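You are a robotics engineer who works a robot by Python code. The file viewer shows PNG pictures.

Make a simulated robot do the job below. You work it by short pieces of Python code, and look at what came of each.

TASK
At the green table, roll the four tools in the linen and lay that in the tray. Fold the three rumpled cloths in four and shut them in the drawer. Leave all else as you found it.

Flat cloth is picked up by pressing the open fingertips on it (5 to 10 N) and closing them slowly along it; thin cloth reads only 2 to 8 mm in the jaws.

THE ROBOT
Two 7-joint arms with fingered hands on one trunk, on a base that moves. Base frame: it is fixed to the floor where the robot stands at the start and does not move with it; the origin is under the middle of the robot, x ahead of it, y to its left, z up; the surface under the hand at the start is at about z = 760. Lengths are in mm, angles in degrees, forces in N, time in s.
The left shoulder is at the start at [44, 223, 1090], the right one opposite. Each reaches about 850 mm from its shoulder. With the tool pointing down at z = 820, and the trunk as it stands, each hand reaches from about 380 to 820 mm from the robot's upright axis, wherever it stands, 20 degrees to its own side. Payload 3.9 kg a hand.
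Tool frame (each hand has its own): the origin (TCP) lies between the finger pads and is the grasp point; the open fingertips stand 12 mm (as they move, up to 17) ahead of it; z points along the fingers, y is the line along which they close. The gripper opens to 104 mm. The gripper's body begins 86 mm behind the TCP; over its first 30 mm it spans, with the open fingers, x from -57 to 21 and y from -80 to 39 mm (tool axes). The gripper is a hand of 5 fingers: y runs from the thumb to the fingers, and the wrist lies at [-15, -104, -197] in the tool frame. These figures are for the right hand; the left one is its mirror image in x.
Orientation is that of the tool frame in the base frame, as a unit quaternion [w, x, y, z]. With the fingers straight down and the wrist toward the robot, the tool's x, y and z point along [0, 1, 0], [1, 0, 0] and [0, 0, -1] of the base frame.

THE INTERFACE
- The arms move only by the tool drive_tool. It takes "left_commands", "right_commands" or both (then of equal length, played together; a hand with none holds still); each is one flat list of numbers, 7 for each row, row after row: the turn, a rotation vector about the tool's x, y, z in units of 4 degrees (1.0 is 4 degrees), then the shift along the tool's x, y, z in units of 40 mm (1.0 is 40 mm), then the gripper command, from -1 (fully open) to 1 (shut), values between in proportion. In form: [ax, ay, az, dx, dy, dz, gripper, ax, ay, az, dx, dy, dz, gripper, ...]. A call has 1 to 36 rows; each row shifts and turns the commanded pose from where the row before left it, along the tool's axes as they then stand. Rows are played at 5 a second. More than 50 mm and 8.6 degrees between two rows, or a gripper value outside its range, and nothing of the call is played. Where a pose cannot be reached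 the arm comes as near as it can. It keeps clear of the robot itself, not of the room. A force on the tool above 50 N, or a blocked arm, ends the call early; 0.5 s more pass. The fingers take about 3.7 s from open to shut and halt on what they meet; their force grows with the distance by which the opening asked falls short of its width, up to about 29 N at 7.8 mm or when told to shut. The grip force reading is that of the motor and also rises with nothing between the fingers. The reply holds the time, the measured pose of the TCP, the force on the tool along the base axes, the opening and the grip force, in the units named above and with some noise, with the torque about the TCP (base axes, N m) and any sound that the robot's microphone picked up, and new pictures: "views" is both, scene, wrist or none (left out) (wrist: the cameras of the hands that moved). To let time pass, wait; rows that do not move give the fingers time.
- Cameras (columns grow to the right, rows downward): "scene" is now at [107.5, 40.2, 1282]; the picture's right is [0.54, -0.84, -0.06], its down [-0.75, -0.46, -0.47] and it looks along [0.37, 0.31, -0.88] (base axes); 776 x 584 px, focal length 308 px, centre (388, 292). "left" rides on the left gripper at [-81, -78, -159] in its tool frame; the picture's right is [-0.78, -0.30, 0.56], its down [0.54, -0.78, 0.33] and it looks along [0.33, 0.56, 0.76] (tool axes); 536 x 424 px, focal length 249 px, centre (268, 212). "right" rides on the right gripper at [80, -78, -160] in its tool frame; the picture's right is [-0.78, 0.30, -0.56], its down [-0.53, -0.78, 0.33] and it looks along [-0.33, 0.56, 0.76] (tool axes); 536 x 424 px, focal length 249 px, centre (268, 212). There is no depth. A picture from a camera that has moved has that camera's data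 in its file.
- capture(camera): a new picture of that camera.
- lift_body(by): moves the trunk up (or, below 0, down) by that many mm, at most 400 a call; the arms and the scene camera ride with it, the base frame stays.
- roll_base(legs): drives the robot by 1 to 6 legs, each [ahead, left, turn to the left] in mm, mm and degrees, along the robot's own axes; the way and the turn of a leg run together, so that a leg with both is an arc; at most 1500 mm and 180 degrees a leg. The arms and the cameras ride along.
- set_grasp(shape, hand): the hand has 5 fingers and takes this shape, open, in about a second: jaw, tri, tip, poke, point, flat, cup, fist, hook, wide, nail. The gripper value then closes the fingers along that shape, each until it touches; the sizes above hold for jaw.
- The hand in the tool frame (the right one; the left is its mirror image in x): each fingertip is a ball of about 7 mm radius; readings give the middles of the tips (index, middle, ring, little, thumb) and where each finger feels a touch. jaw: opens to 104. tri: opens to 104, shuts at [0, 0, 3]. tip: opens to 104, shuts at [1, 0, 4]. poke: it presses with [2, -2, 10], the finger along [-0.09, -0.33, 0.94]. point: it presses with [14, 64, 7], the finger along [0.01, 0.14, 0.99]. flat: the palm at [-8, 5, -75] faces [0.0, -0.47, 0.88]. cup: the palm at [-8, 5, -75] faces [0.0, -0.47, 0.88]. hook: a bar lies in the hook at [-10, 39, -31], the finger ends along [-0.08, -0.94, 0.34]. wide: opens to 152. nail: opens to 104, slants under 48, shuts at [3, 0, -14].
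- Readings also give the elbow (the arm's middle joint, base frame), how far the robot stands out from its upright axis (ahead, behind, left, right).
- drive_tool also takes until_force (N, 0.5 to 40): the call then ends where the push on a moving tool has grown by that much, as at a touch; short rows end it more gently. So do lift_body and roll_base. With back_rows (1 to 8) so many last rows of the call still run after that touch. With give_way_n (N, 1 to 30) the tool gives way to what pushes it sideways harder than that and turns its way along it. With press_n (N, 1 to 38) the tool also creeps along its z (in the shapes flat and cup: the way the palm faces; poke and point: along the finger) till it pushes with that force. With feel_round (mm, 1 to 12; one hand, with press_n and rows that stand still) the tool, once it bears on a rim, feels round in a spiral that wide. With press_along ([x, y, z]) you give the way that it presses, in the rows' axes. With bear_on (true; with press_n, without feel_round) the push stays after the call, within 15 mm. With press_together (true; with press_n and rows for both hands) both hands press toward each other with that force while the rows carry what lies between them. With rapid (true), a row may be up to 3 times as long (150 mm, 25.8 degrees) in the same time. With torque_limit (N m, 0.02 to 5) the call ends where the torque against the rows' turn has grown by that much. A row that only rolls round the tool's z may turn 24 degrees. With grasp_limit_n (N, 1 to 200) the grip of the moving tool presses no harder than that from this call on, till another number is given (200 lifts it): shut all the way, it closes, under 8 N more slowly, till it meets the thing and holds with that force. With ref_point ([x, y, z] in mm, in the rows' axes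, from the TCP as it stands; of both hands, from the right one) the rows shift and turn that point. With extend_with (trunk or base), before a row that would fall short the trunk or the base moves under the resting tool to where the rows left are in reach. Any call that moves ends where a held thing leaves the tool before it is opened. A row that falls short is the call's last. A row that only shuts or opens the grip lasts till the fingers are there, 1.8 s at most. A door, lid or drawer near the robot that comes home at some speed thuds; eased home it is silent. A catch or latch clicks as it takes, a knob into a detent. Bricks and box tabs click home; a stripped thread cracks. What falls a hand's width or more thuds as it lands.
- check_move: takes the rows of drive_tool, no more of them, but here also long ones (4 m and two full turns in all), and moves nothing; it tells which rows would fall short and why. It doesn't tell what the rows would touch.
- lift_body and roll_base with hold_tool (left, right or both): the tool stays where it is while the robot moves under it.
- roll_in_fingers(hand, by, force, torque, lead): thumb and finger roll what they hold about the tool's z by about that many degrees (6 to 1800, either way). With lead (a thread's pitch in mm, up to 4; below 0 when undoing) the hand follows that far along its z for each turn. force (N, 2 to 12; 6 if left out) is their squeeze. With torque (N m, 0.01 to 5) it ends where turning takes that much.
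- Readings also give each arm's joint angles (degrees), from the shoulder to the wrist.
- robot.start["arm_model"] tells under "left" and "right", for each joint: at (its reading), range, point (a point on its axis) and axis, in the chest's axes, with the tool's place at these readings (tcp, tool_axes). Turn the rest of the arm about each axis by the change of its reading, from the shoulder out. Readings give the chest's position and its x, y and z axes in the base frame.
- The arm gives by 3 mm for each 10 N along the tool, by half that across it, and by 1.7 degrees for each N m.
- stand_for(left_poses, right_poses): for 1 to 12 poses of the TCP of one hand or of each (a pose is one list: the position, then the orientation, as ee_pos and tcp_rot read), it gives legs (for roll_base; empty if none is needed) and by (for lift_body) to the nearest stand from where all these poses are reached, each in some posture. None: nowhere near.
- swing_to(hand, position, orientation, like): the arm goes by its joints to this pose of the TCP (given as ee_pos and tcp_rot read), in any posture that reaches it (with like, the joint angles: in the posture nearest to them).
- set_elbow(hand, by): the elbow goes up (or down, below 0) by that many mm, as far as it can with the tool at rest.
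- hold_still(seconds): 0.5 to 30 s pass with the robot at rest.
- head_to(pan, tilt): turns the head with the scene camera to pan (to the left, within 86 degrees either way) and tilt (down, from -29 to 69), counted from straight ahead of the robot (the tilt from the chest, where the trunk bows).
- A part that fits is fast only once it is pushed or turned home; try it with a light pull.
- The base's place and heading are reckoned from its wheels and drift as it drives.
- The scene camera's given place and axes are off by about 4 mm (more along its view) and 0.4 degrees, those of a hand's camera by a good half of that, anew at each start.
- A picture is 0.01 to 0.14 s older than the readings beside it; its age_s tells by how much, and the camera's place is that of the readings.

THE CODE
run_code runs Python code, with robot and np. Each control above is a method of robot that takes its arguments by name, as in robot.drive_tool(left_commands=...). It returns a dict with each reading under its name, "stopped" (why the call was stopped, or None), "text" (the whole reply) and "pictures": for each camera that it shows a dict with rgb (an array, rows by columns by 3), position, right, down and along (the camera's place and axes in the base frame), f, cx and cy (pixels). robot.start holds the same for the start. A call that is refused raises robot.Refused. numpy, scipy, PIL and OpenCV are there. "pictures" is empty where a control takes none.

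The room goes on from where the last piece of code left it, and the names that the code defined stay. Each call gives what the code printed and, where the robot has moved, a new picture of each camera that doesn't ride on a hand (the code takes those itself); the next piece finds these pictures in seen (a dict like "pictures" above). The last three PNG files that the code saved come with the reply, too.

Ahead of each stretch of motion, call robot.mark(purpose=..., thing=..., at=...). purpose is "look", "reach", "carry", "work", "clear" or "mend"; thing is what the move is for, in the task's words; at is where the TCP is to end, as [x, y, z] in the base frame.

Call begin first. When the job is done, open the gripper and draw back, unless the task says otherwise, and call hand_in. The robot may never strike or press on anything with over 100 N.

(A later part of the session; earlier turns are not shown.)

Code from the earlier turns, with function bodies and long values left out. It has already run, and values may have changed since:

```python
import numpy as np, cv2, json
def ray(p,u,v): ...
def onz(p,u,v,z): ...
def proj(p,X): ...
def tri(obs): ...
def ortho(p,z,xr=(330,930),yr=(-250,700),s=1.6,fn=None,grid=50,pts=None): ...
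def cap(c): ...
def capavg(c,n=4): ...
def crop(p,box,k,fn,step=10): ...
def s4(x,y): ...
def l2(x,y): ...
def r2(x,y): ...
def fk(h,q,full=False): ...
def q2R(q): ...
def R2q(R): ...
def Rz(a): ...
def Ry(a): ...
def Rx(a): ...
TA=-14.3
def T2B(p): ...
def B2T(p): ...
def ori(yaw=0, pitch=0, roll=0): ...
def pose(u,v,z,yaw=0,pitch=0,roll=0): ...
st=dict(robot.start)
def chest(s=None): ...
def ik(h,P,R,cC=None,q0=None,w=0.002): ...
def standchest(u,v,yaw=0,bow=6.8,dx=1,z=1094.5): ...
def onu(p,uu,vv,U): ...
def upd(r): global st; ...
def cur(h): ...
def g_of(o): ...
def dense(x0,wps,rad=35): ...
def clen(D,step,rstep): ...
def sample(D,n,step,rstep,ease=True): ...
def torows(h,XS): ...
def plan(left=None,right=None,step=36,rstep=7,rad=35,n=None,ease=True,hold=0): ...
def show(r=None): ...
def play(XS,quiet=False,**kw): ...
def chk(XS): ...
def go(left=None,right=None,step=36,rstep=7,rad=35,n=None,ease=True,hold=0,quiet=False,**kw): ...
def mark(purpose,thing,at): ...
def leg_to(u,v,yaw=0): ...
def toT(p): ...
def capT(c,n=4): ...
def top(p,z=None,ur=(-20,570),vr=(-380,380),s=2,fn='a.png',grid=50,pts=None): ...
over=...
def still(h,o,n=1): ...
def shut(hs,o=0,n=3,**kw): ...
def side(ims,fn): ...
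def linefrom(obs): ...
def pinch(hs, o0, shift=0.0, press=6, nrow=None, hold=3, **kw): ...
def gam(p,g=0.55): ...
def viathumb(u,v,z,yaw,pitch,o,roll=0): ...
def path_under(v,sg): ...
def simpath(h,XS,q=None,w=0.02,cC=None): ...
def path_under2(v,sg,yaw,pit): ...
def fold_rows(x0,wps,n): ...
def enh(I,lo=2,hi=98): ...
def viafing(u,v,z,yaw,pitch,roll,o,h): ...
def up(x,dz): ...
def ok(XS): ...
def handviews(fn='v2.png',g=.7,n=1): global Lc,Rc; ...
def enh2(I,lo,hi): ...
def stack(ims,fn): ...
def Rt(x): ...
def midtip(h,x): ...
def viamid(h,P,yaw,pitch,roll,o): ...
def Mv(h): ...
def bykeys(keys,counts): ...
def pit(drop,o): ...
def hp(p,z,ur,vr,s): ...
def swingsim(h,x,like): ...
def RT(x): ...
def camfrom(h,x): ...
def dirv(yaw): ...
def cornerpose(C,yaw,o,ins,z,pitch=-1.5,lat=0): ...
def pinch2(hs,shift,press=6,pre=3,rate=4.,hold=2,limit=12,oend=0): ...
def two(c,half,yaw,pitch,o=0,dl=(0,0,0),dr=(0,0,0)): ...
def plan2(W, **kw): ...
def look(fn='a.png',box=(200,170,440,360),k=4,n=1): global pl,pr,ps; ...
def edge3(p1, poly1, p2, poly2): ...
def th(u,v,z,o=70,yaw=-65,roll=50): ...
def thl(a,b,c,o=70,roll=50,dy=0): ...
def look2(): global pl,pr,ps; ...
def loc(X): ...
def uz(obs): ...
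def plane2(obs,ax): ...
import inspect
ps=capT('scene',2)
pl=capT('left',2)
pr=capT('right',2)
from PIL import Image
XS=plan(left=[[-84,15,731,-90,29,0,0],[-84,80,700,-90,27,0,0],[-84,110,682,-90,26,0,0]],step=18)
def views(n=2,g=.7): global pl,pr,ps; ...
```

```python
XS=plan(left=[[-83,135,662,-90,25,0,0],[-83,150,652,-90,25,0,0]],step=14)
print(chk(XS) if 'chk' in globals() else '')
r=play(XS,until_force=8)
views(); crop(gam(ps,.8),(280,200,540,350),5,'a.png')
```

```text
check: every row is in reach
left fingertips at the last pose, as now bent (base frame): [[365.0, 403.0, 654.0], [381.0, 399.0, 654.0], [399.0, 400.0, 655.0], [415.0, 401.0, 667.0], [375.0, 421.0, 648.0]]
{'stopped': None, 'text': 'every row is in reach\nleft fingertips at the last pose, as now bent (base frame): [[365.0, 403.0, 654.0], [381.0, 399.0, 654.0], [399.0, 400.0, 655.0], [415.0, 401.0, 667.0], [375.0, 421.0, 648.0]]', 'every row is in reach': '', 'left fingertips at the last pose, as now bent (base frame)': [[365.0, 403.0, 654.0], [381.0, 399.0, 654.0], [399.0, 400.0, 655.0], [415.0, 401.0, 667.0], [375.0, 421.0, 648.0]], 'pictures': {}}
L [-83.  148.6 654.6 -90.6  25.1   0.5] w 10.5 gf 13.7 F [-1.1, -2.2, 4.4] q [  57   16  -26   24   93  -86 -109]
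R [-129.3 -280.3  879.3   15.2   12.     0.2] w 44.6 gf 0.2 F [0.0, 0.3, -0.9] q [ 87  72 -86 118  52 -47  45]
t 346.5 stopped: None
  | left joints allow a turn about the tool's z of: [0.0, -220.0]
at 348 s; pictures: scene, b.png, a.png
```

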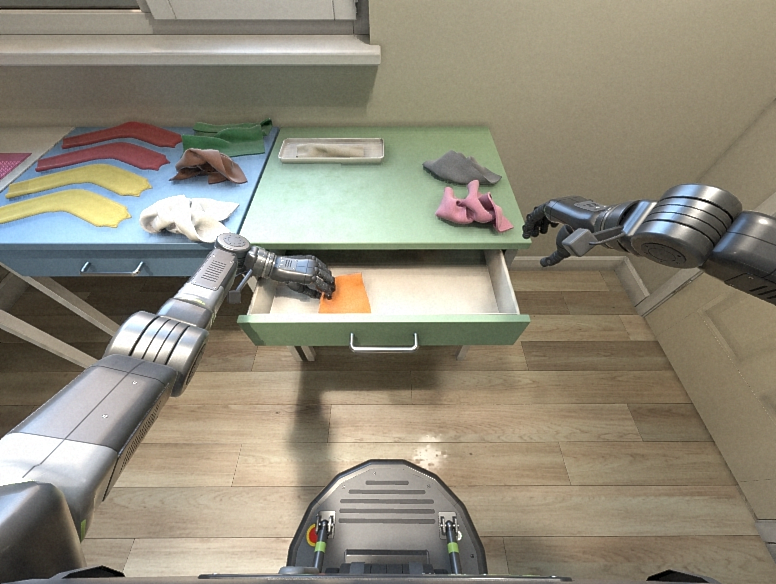

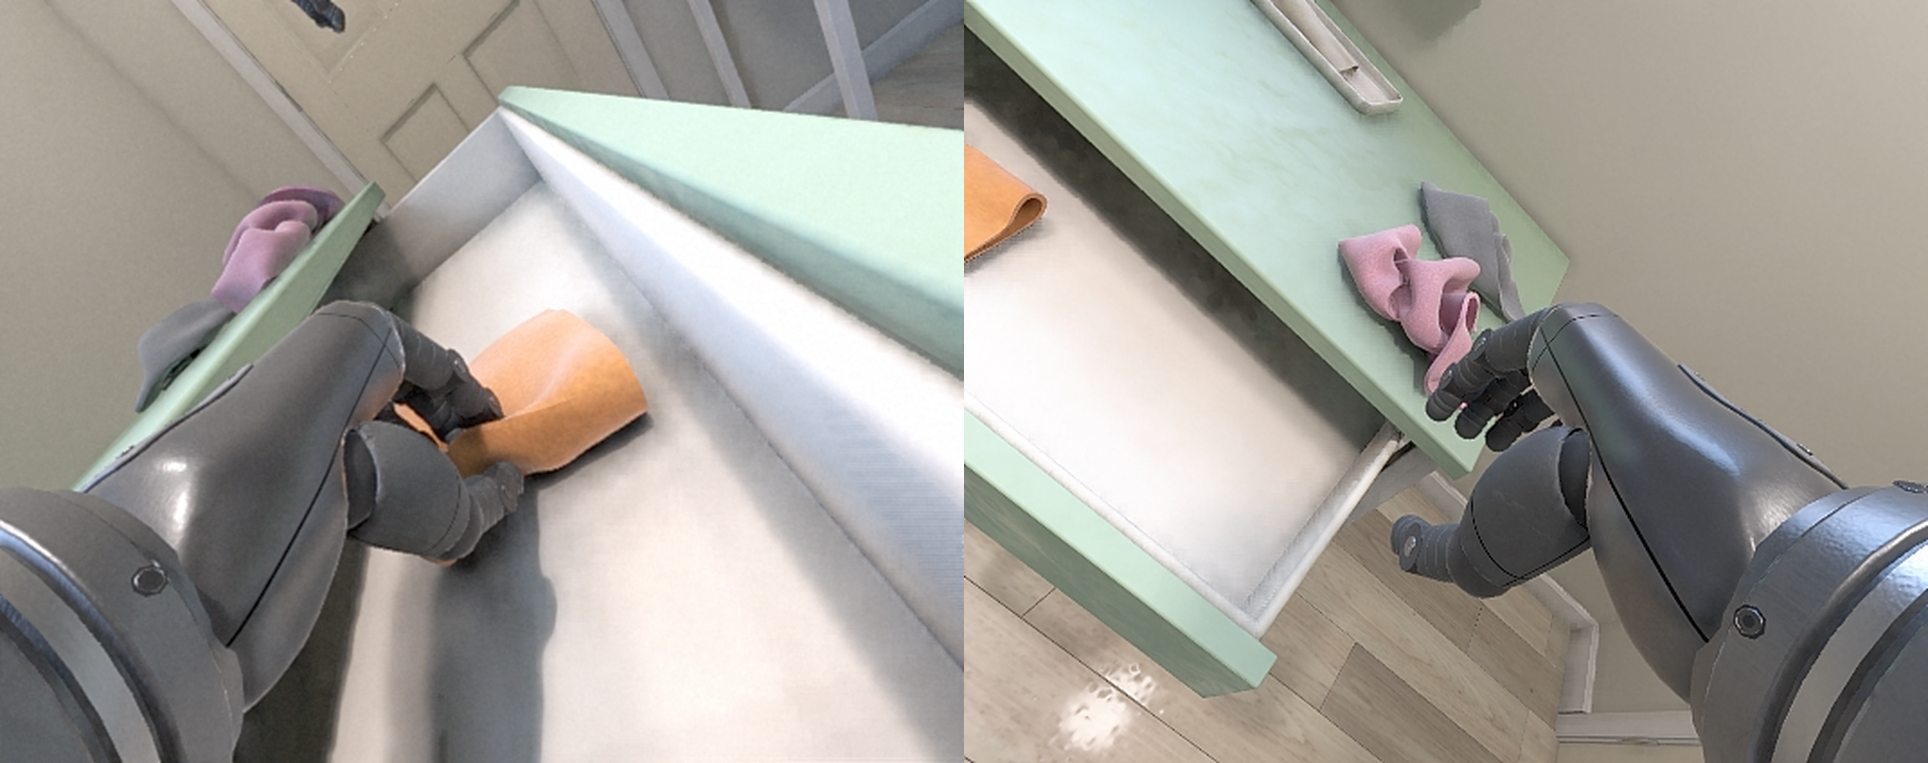

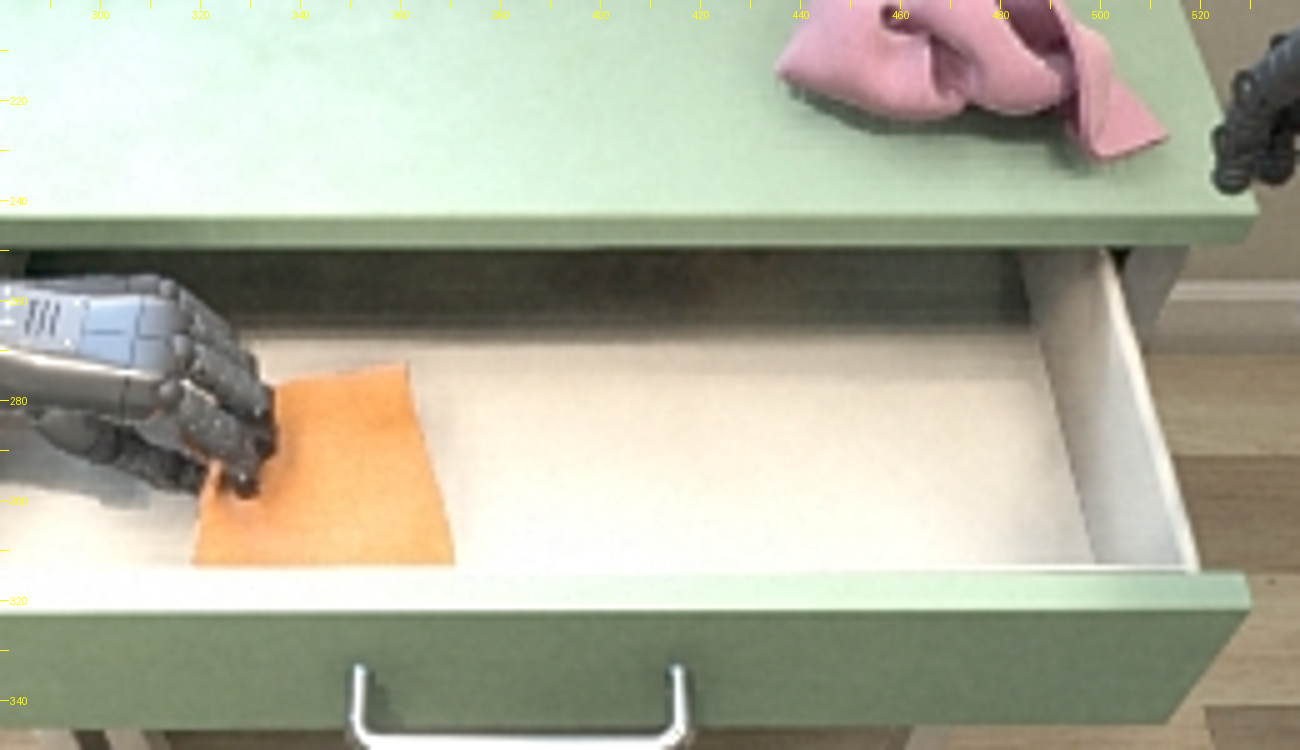

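```python
pr=capT('right',6); pl=capT('left',6)
a=crop(gam(pr,.8),(0,60,90,160),9,'a.png',10); b=crop(gam(pl,.8),(200,150,380,330),5,'a.png',20); side([a,b],'a.png')
r=robot.hold_still(seconds=0.5) if False else None
print(st['left_touch'] if 'left_touch' in st else None, st.get('left_contact_torque'), [k for k in st.keys()])
```

```text
[[-6.3, 6.6, 4.3], None, None, None, [4.2, -4.7, 7.6]] None ['stopped', 'text', 'time_s', 'left_ee_pos', 'left_tcp_rot', 'left_contact_force', 'left_moment', 'left_grip_width', 'left_gripper_force', 'left_shape', 'left_fingertips', 'left_joint angles', 'left_elbow', 'right_ee_pos', 'right_tcp_rot', 'right_contact_force', 'right_moment', 'right_grip_width', 'right_gripper_force', 'right_shape', 'right_fingertips', 'right_joint angles', 'right_elbow', 'trunk travel left (down, up)', 'robot x, y, heading', 'stands out', 'chest position', 'chest axes', 'head pan, tilt', 'pictures', 'arm_model', "left joints allow a turn about the tool's z of", "right joints allow a turn about the tool's z of", 'left_touch', 'stopped in row 4 (left hand)', 'left_mean force', 'right_mean force', 'right_touch', 'stopped in row 8 (left hand)', 'stopped in row 2 (right hand)', 'right_still pressing with']
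at 348 s; pictures: a.png
```

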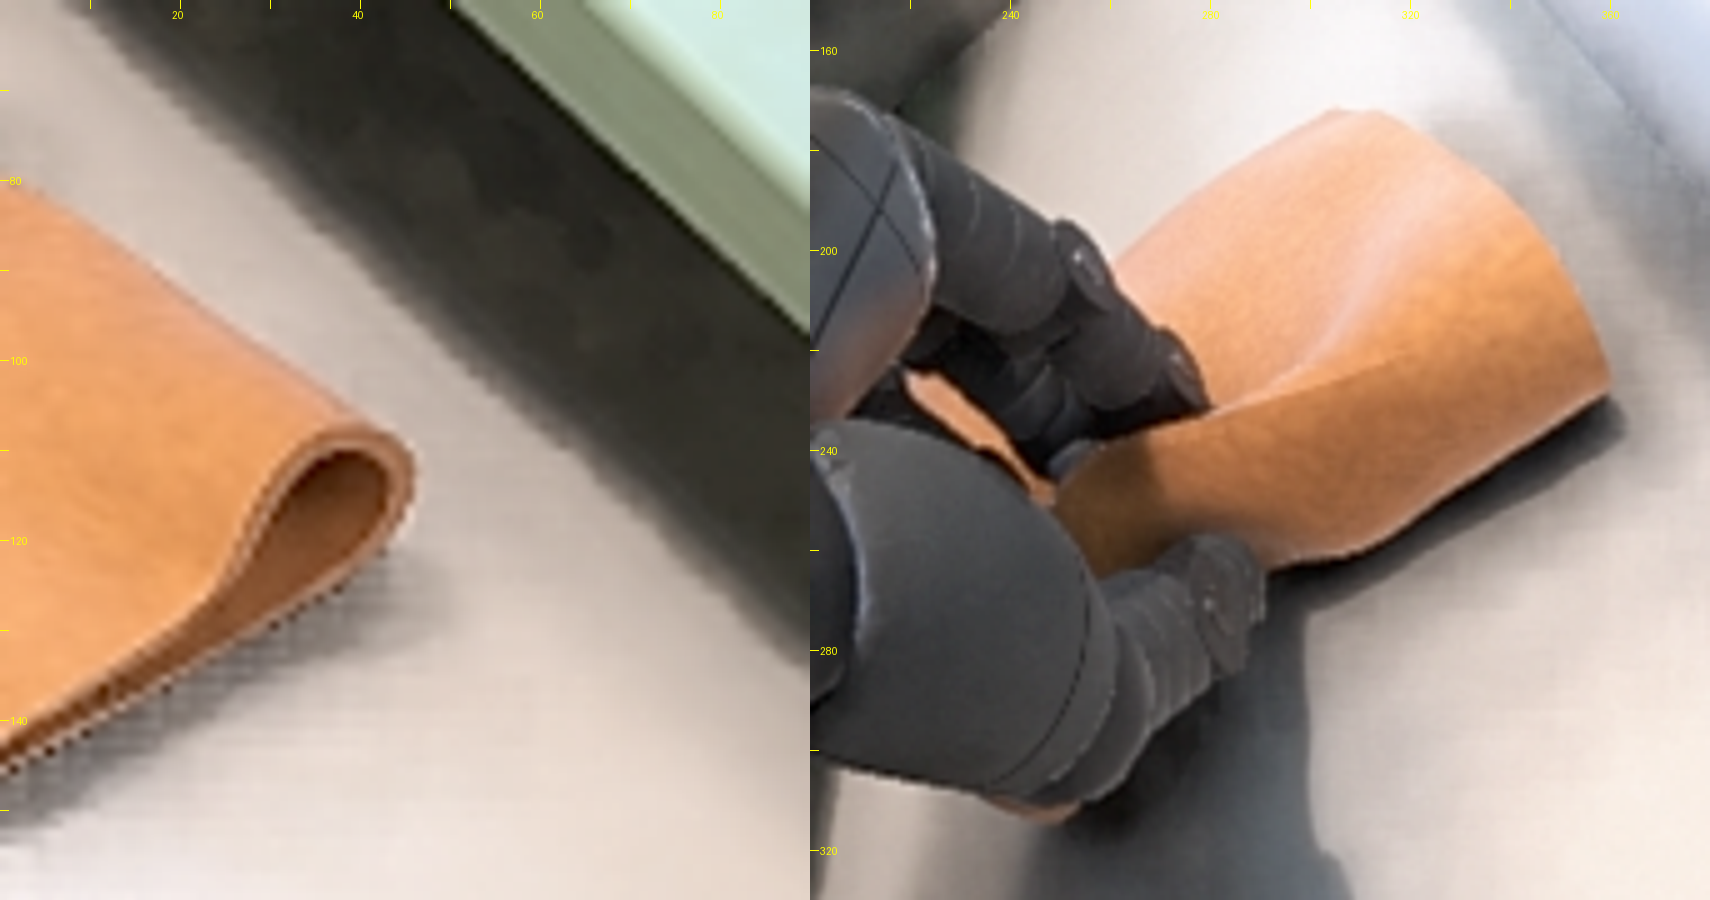

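```python
mark('clear','orange cloth',[-83,150,790])
W=[[-83,152,658,-90,25,0,12],[-83,156,661,-90,25,0,20],[-83,160,664,-90,25,0,28],[-83,163,668,-90,25,0,36],[-83,165,676,-90,25,0,44],[-83,165,695,-90,25,0,46],[-83,162,725,-89,24,0,46],[-83,158,760,-87,22,0,46],[-83,152,790,-84,20,0,46],[-83,150,800,-83,20,0,46]]
XS={'left':np.array(W,float)}
print(chk(XS)['text'][:200])
r=play(XS)
views(); crop(gam(ps,.8),(280,200,540,350),5,'a.png')
```

```text
check: every row is in reach
left fingertips at the last pose, as now bent (base frame): [[367.0, 402.0, 798.0], [384.0, 400.0, 798.0], [402.0, 404.0, 799.0], [417.0, 405.0, 812.0], [375.0, 422.0, 794.0]]
every row is in reach
left fingertips at the last pose, as now bent (base frame): [[367.0, 402.0, 798.0], [384.0, 400.0, 798.0], [402.0, 404.0, 799.0], [417.0, 405.0, 812.0], [375.0, 422.0, 794.0]]
L [-82.6 150.9 796.9 -82.5  19.6  -0.2] w 43.5 gf 0.0 F [-0.7, -0.3, 0.1] q [ 52  28 -26  69  92 -82 -69]
R [-128.9 -279.7  879.2   15.2   12.     0.2] w 44.6 gf 0.1 F [0.0, 0.4, -1.1] q [ 87  72 -86 119  52 -47  45]
t 350.1 stopped: None
  | left joints allow a turn about the tool's z of: [100.0, -150.0]
at 350 s; pictures: scene, b.png, a.png
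```

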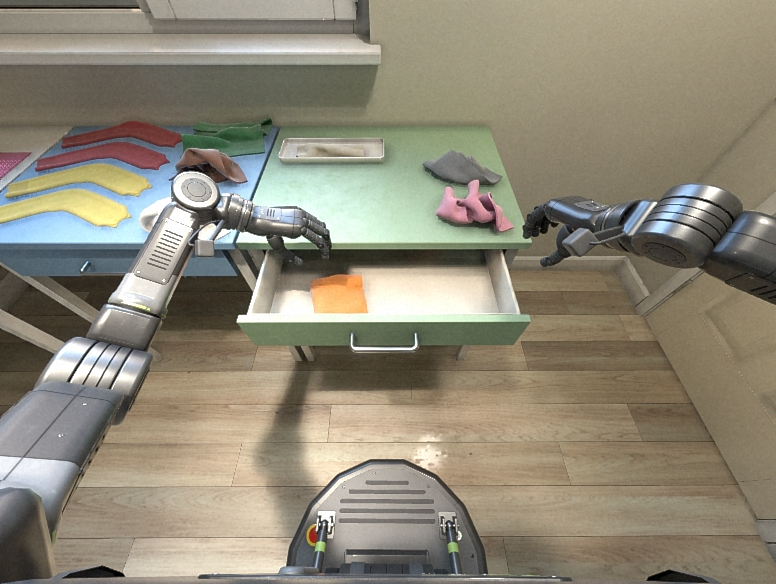

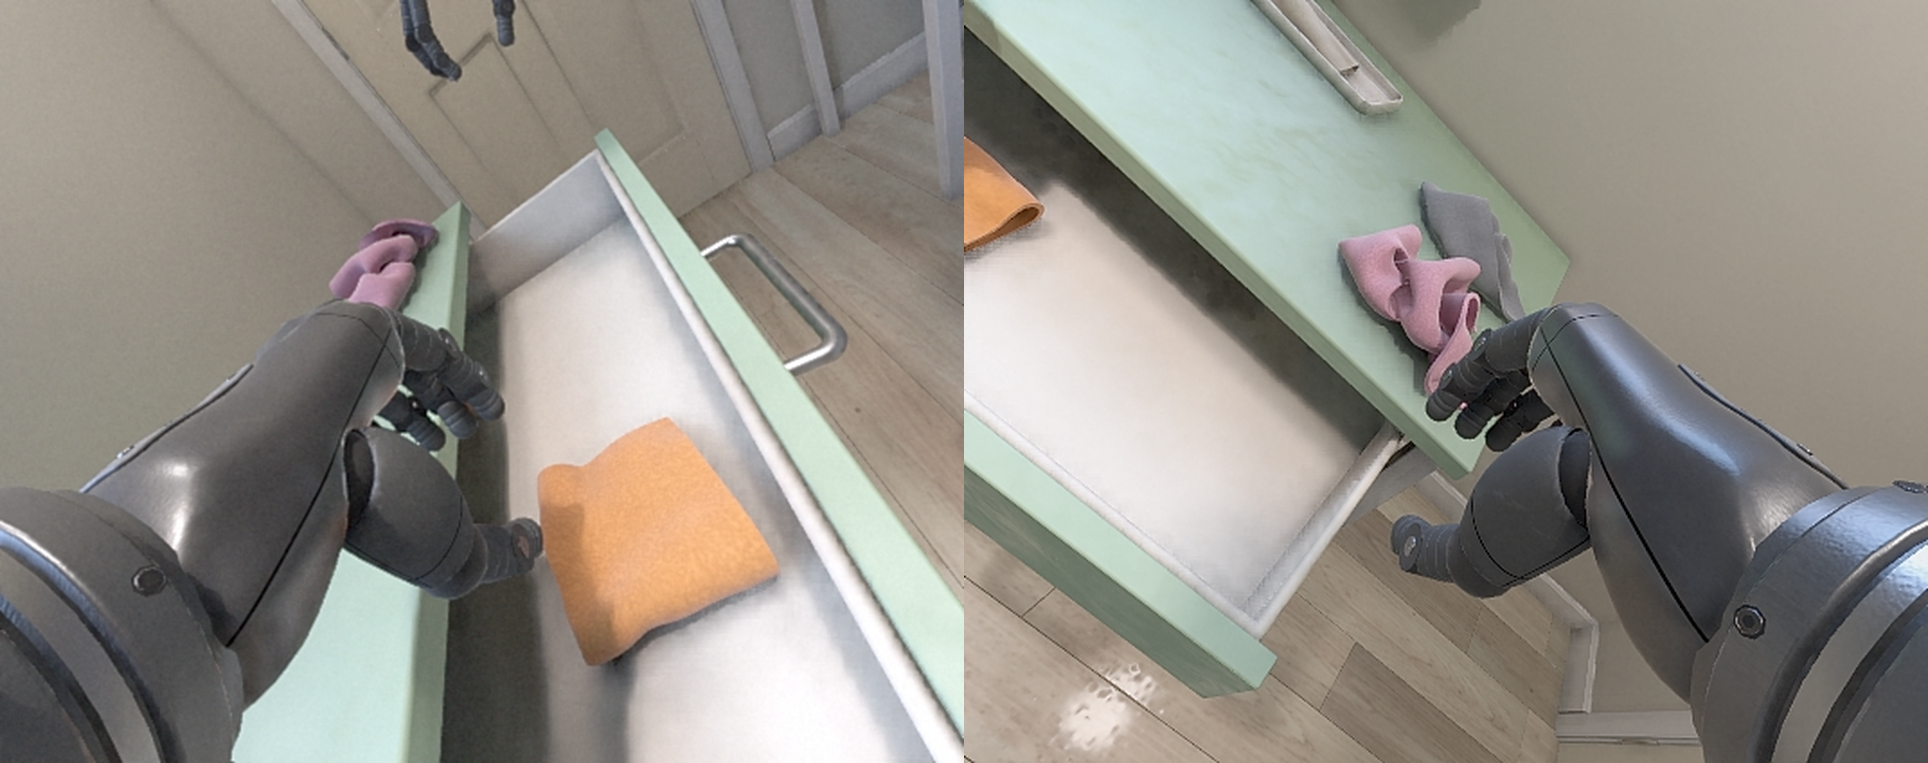

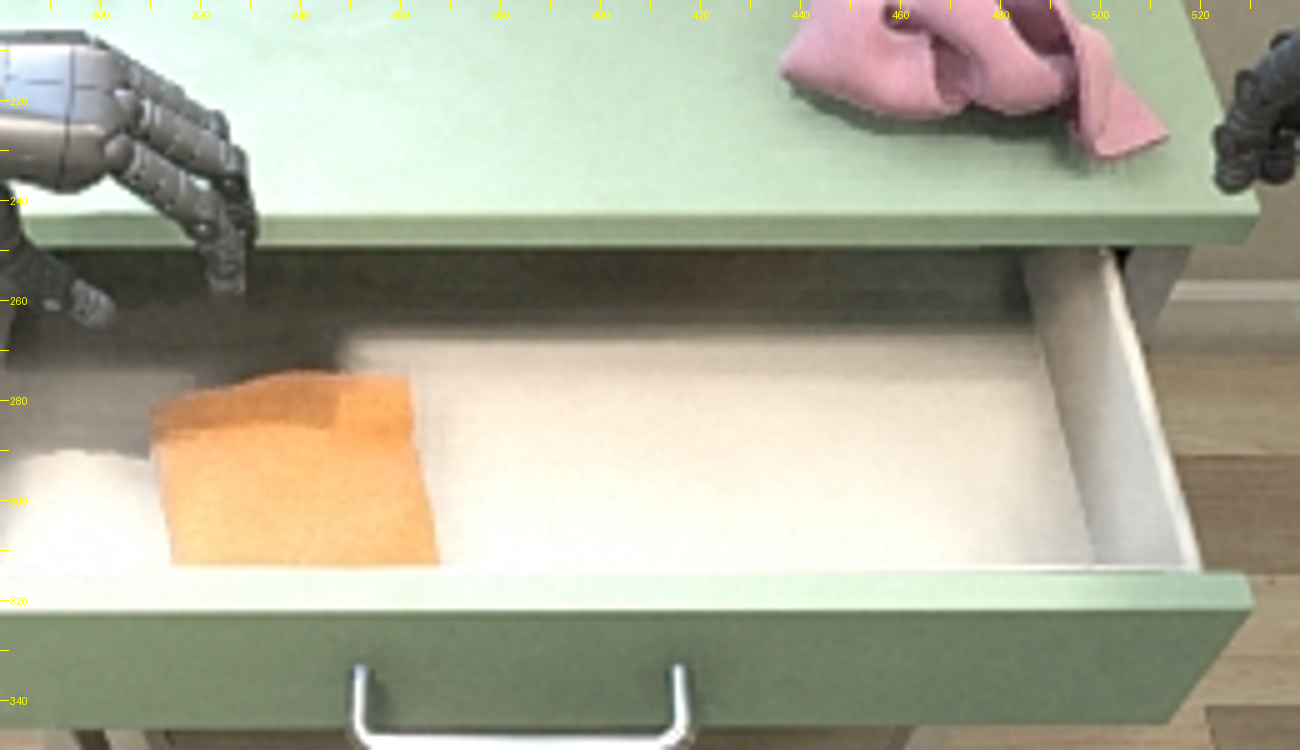

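```python
pl=capT('left',6); pr=capT('right',6); ps=capT('scene',6)
a=top(gam(pl,.9),645,(-190,20),(0,220),3.5,'a.png',20)
b=crop(gam(pr,.7),(0,60,90,160),8,'b.png',10)
side([a,b],'a.png')
a=crop(gam(pr,.9),(190,90,310,240),6,'b.png',10); b=crop(gam(ps,.9),(410,140,530,240),9,'b.png',10); side([a,b],'b.png')
```

```text
at 350 s; pictures: a.png, b.png
```

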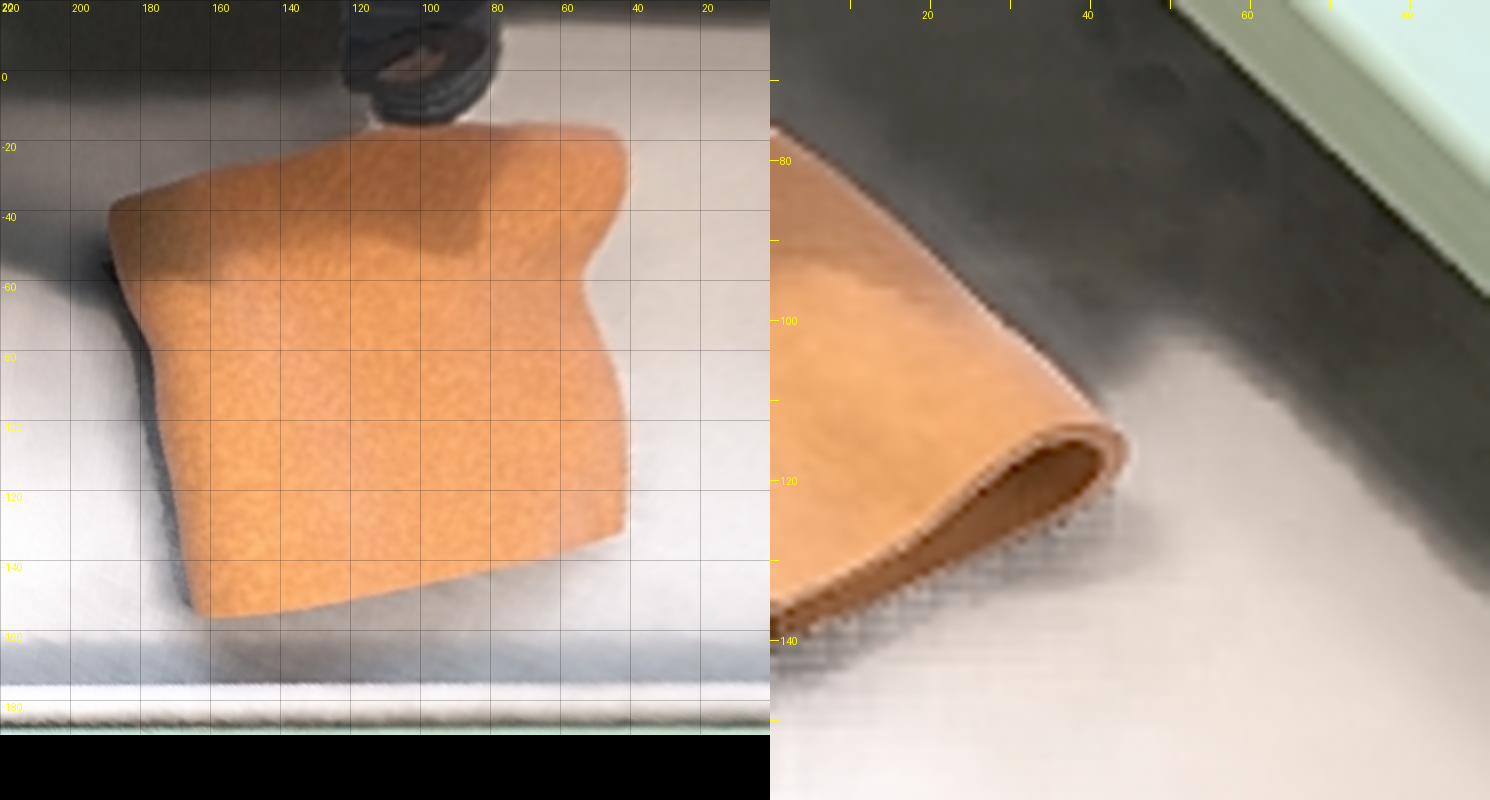

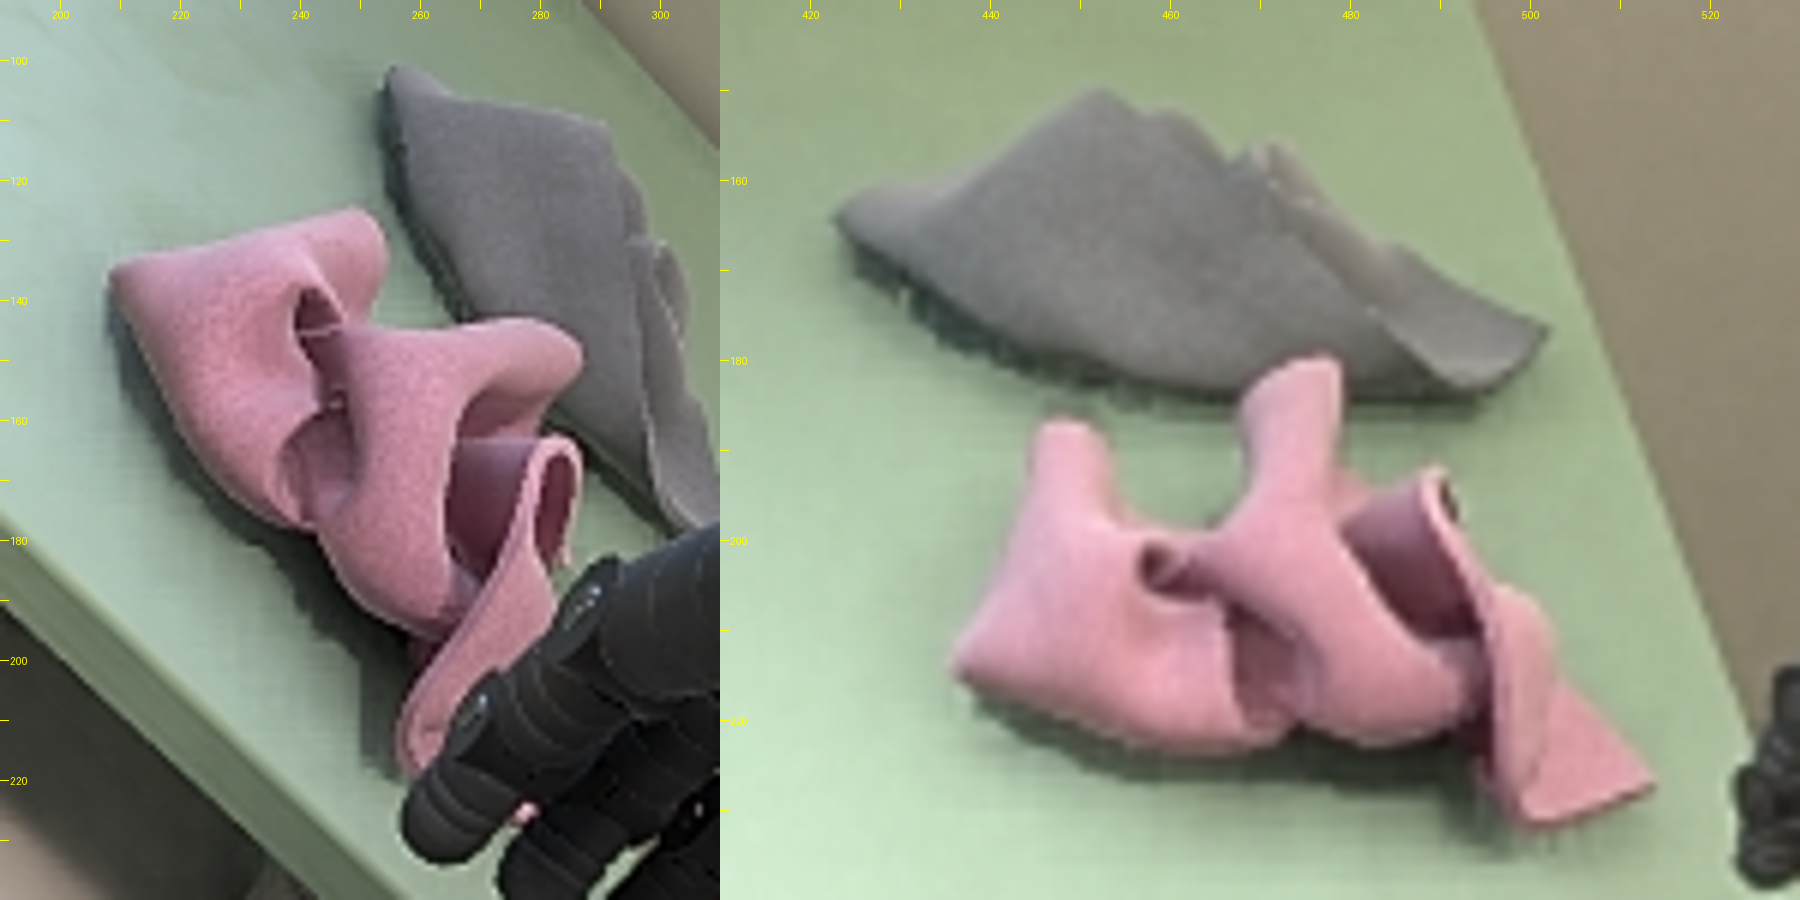

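```python
leg=leg_to(-460,-60,0); print(leg)
mark('reach','pink cloth',[63,-332,879])
t0=st['time_s']
r=upd(robot.roll_base(legs=[leg])); show(r); print(st['stands out'], B2T([*st['robot x, y, heading'][:2],0]), st['robot x, y, heading'][2]-TA)
views(4); crop(gam(ps,.8),(400,150,640,350),5,'a.png')
```

```text
[185.9, -50.9, 0.1]
L [ 97.9 100.5 797.5 -82.7  19.7  -0.2] w 43.5 gf 0.0 F [-0.7, 0.0, -0.2] q [ 52  28 -26  69  92 -82 -69]
R [  51.9 -330.1  879.5   15.3   12.     0.2] w 44.6 gf 0.0 F [-0.4, 0.3, -0.9] q [ 87  72 -86 119  52 -47  45]
t 352.4 stopped: None
[630.0, 410.0, 440.0, 600.0] [-467.35600691  -61.23375542    0.        ] 0.0
at 352 s; pictures: scene, b.png, a.png
```

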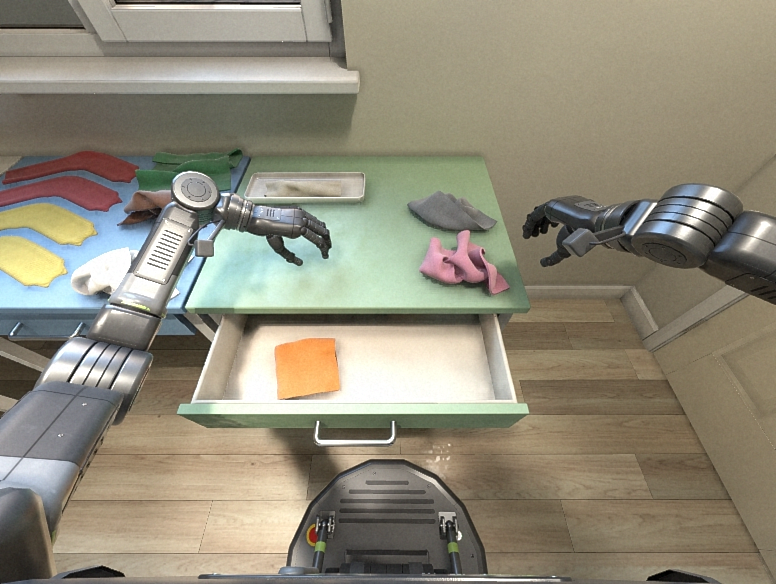

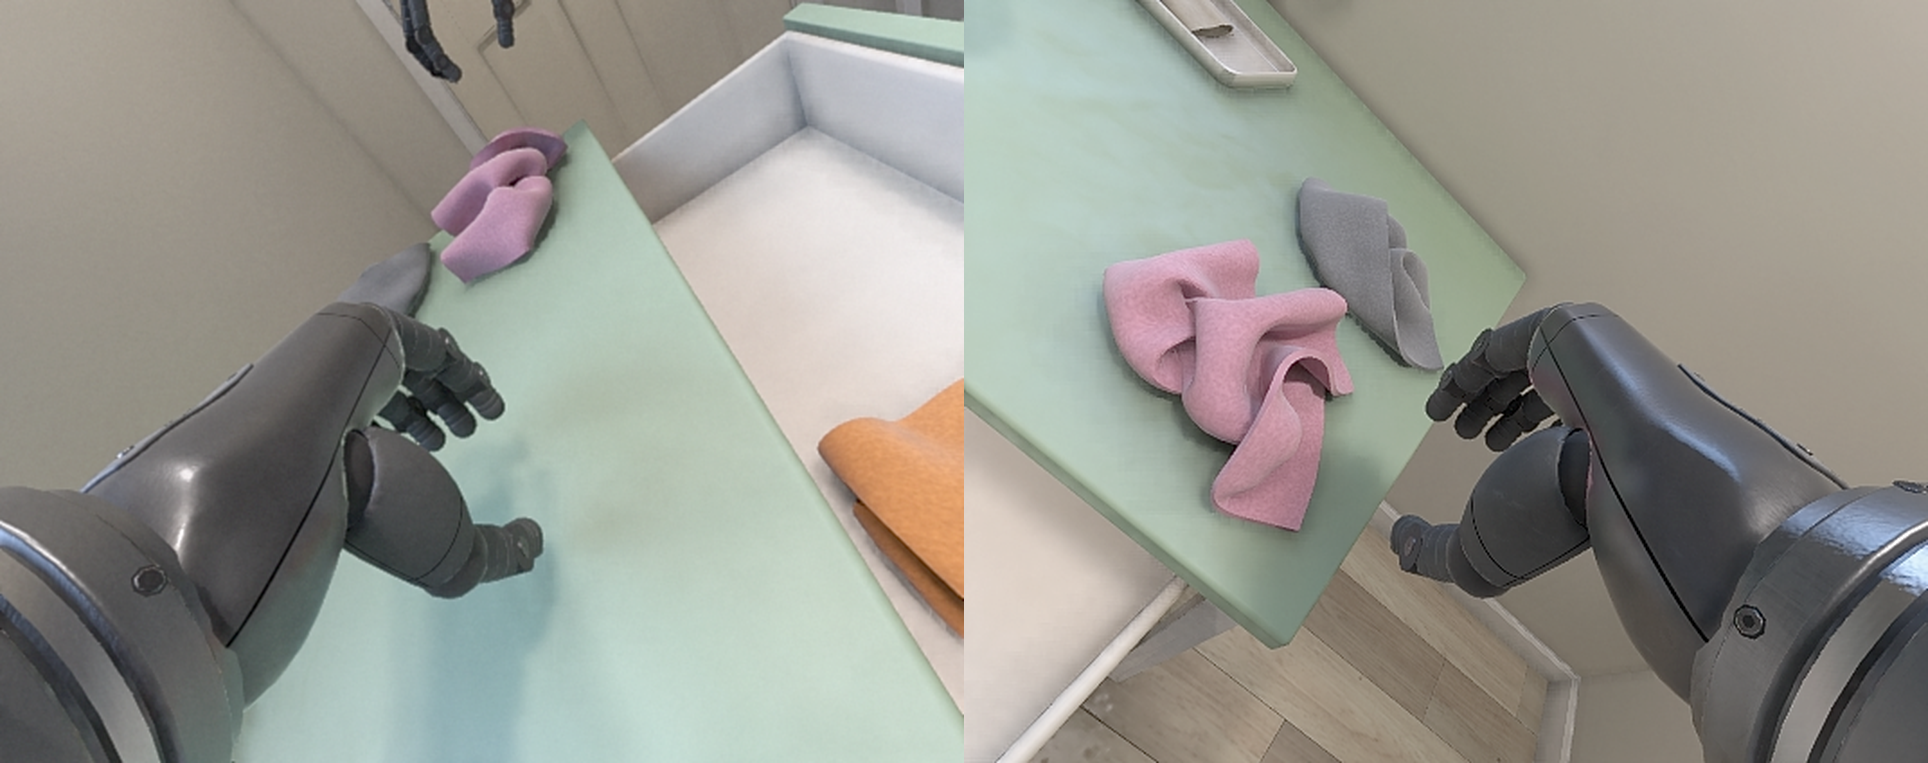

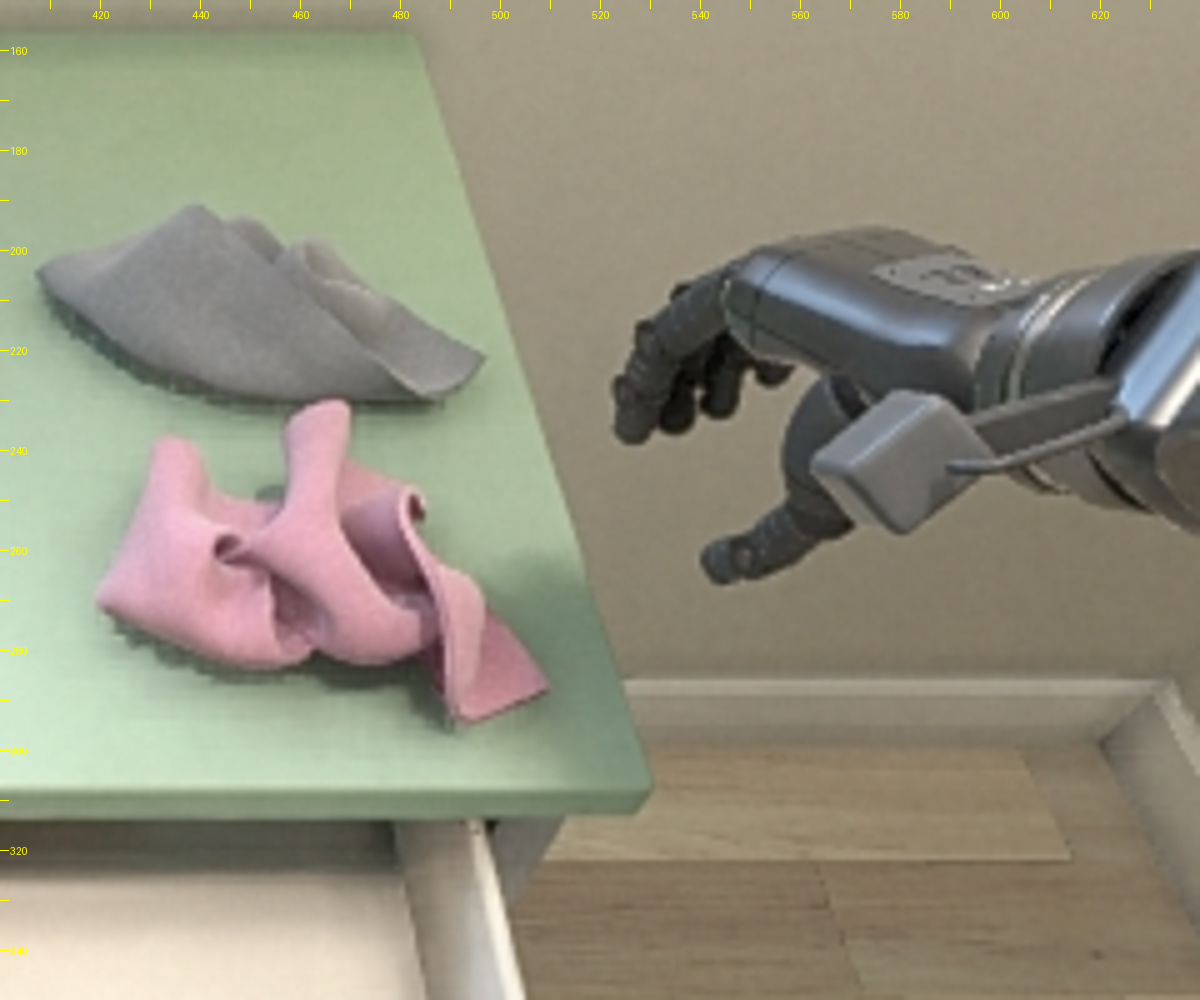

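```python
pl=capT('left',8); pr=capT('right',8); ps=capT('scene',8)
PR0,PS0,PL0=pr,ps,pl
crop(gam(pr,.9),(60,110,240,310),7,'a.png',10)
a=crop(gam(pl,.7),(440,210,536,370),6,'b.png',10); b=crop(gam(ps,.9),(260,325,360,410),10,'b.png',10); side([a,b],'b.png')
a=crop(gam(pl,.8),(220,55,330,170),8,'c.png',10); b=crop(gam(ps,.9),(410,220,520,305),9,'c.png',10); side([a,b],'c.png')
```

```text
at 352 s; pictures: a.png, b.png, c.png
```

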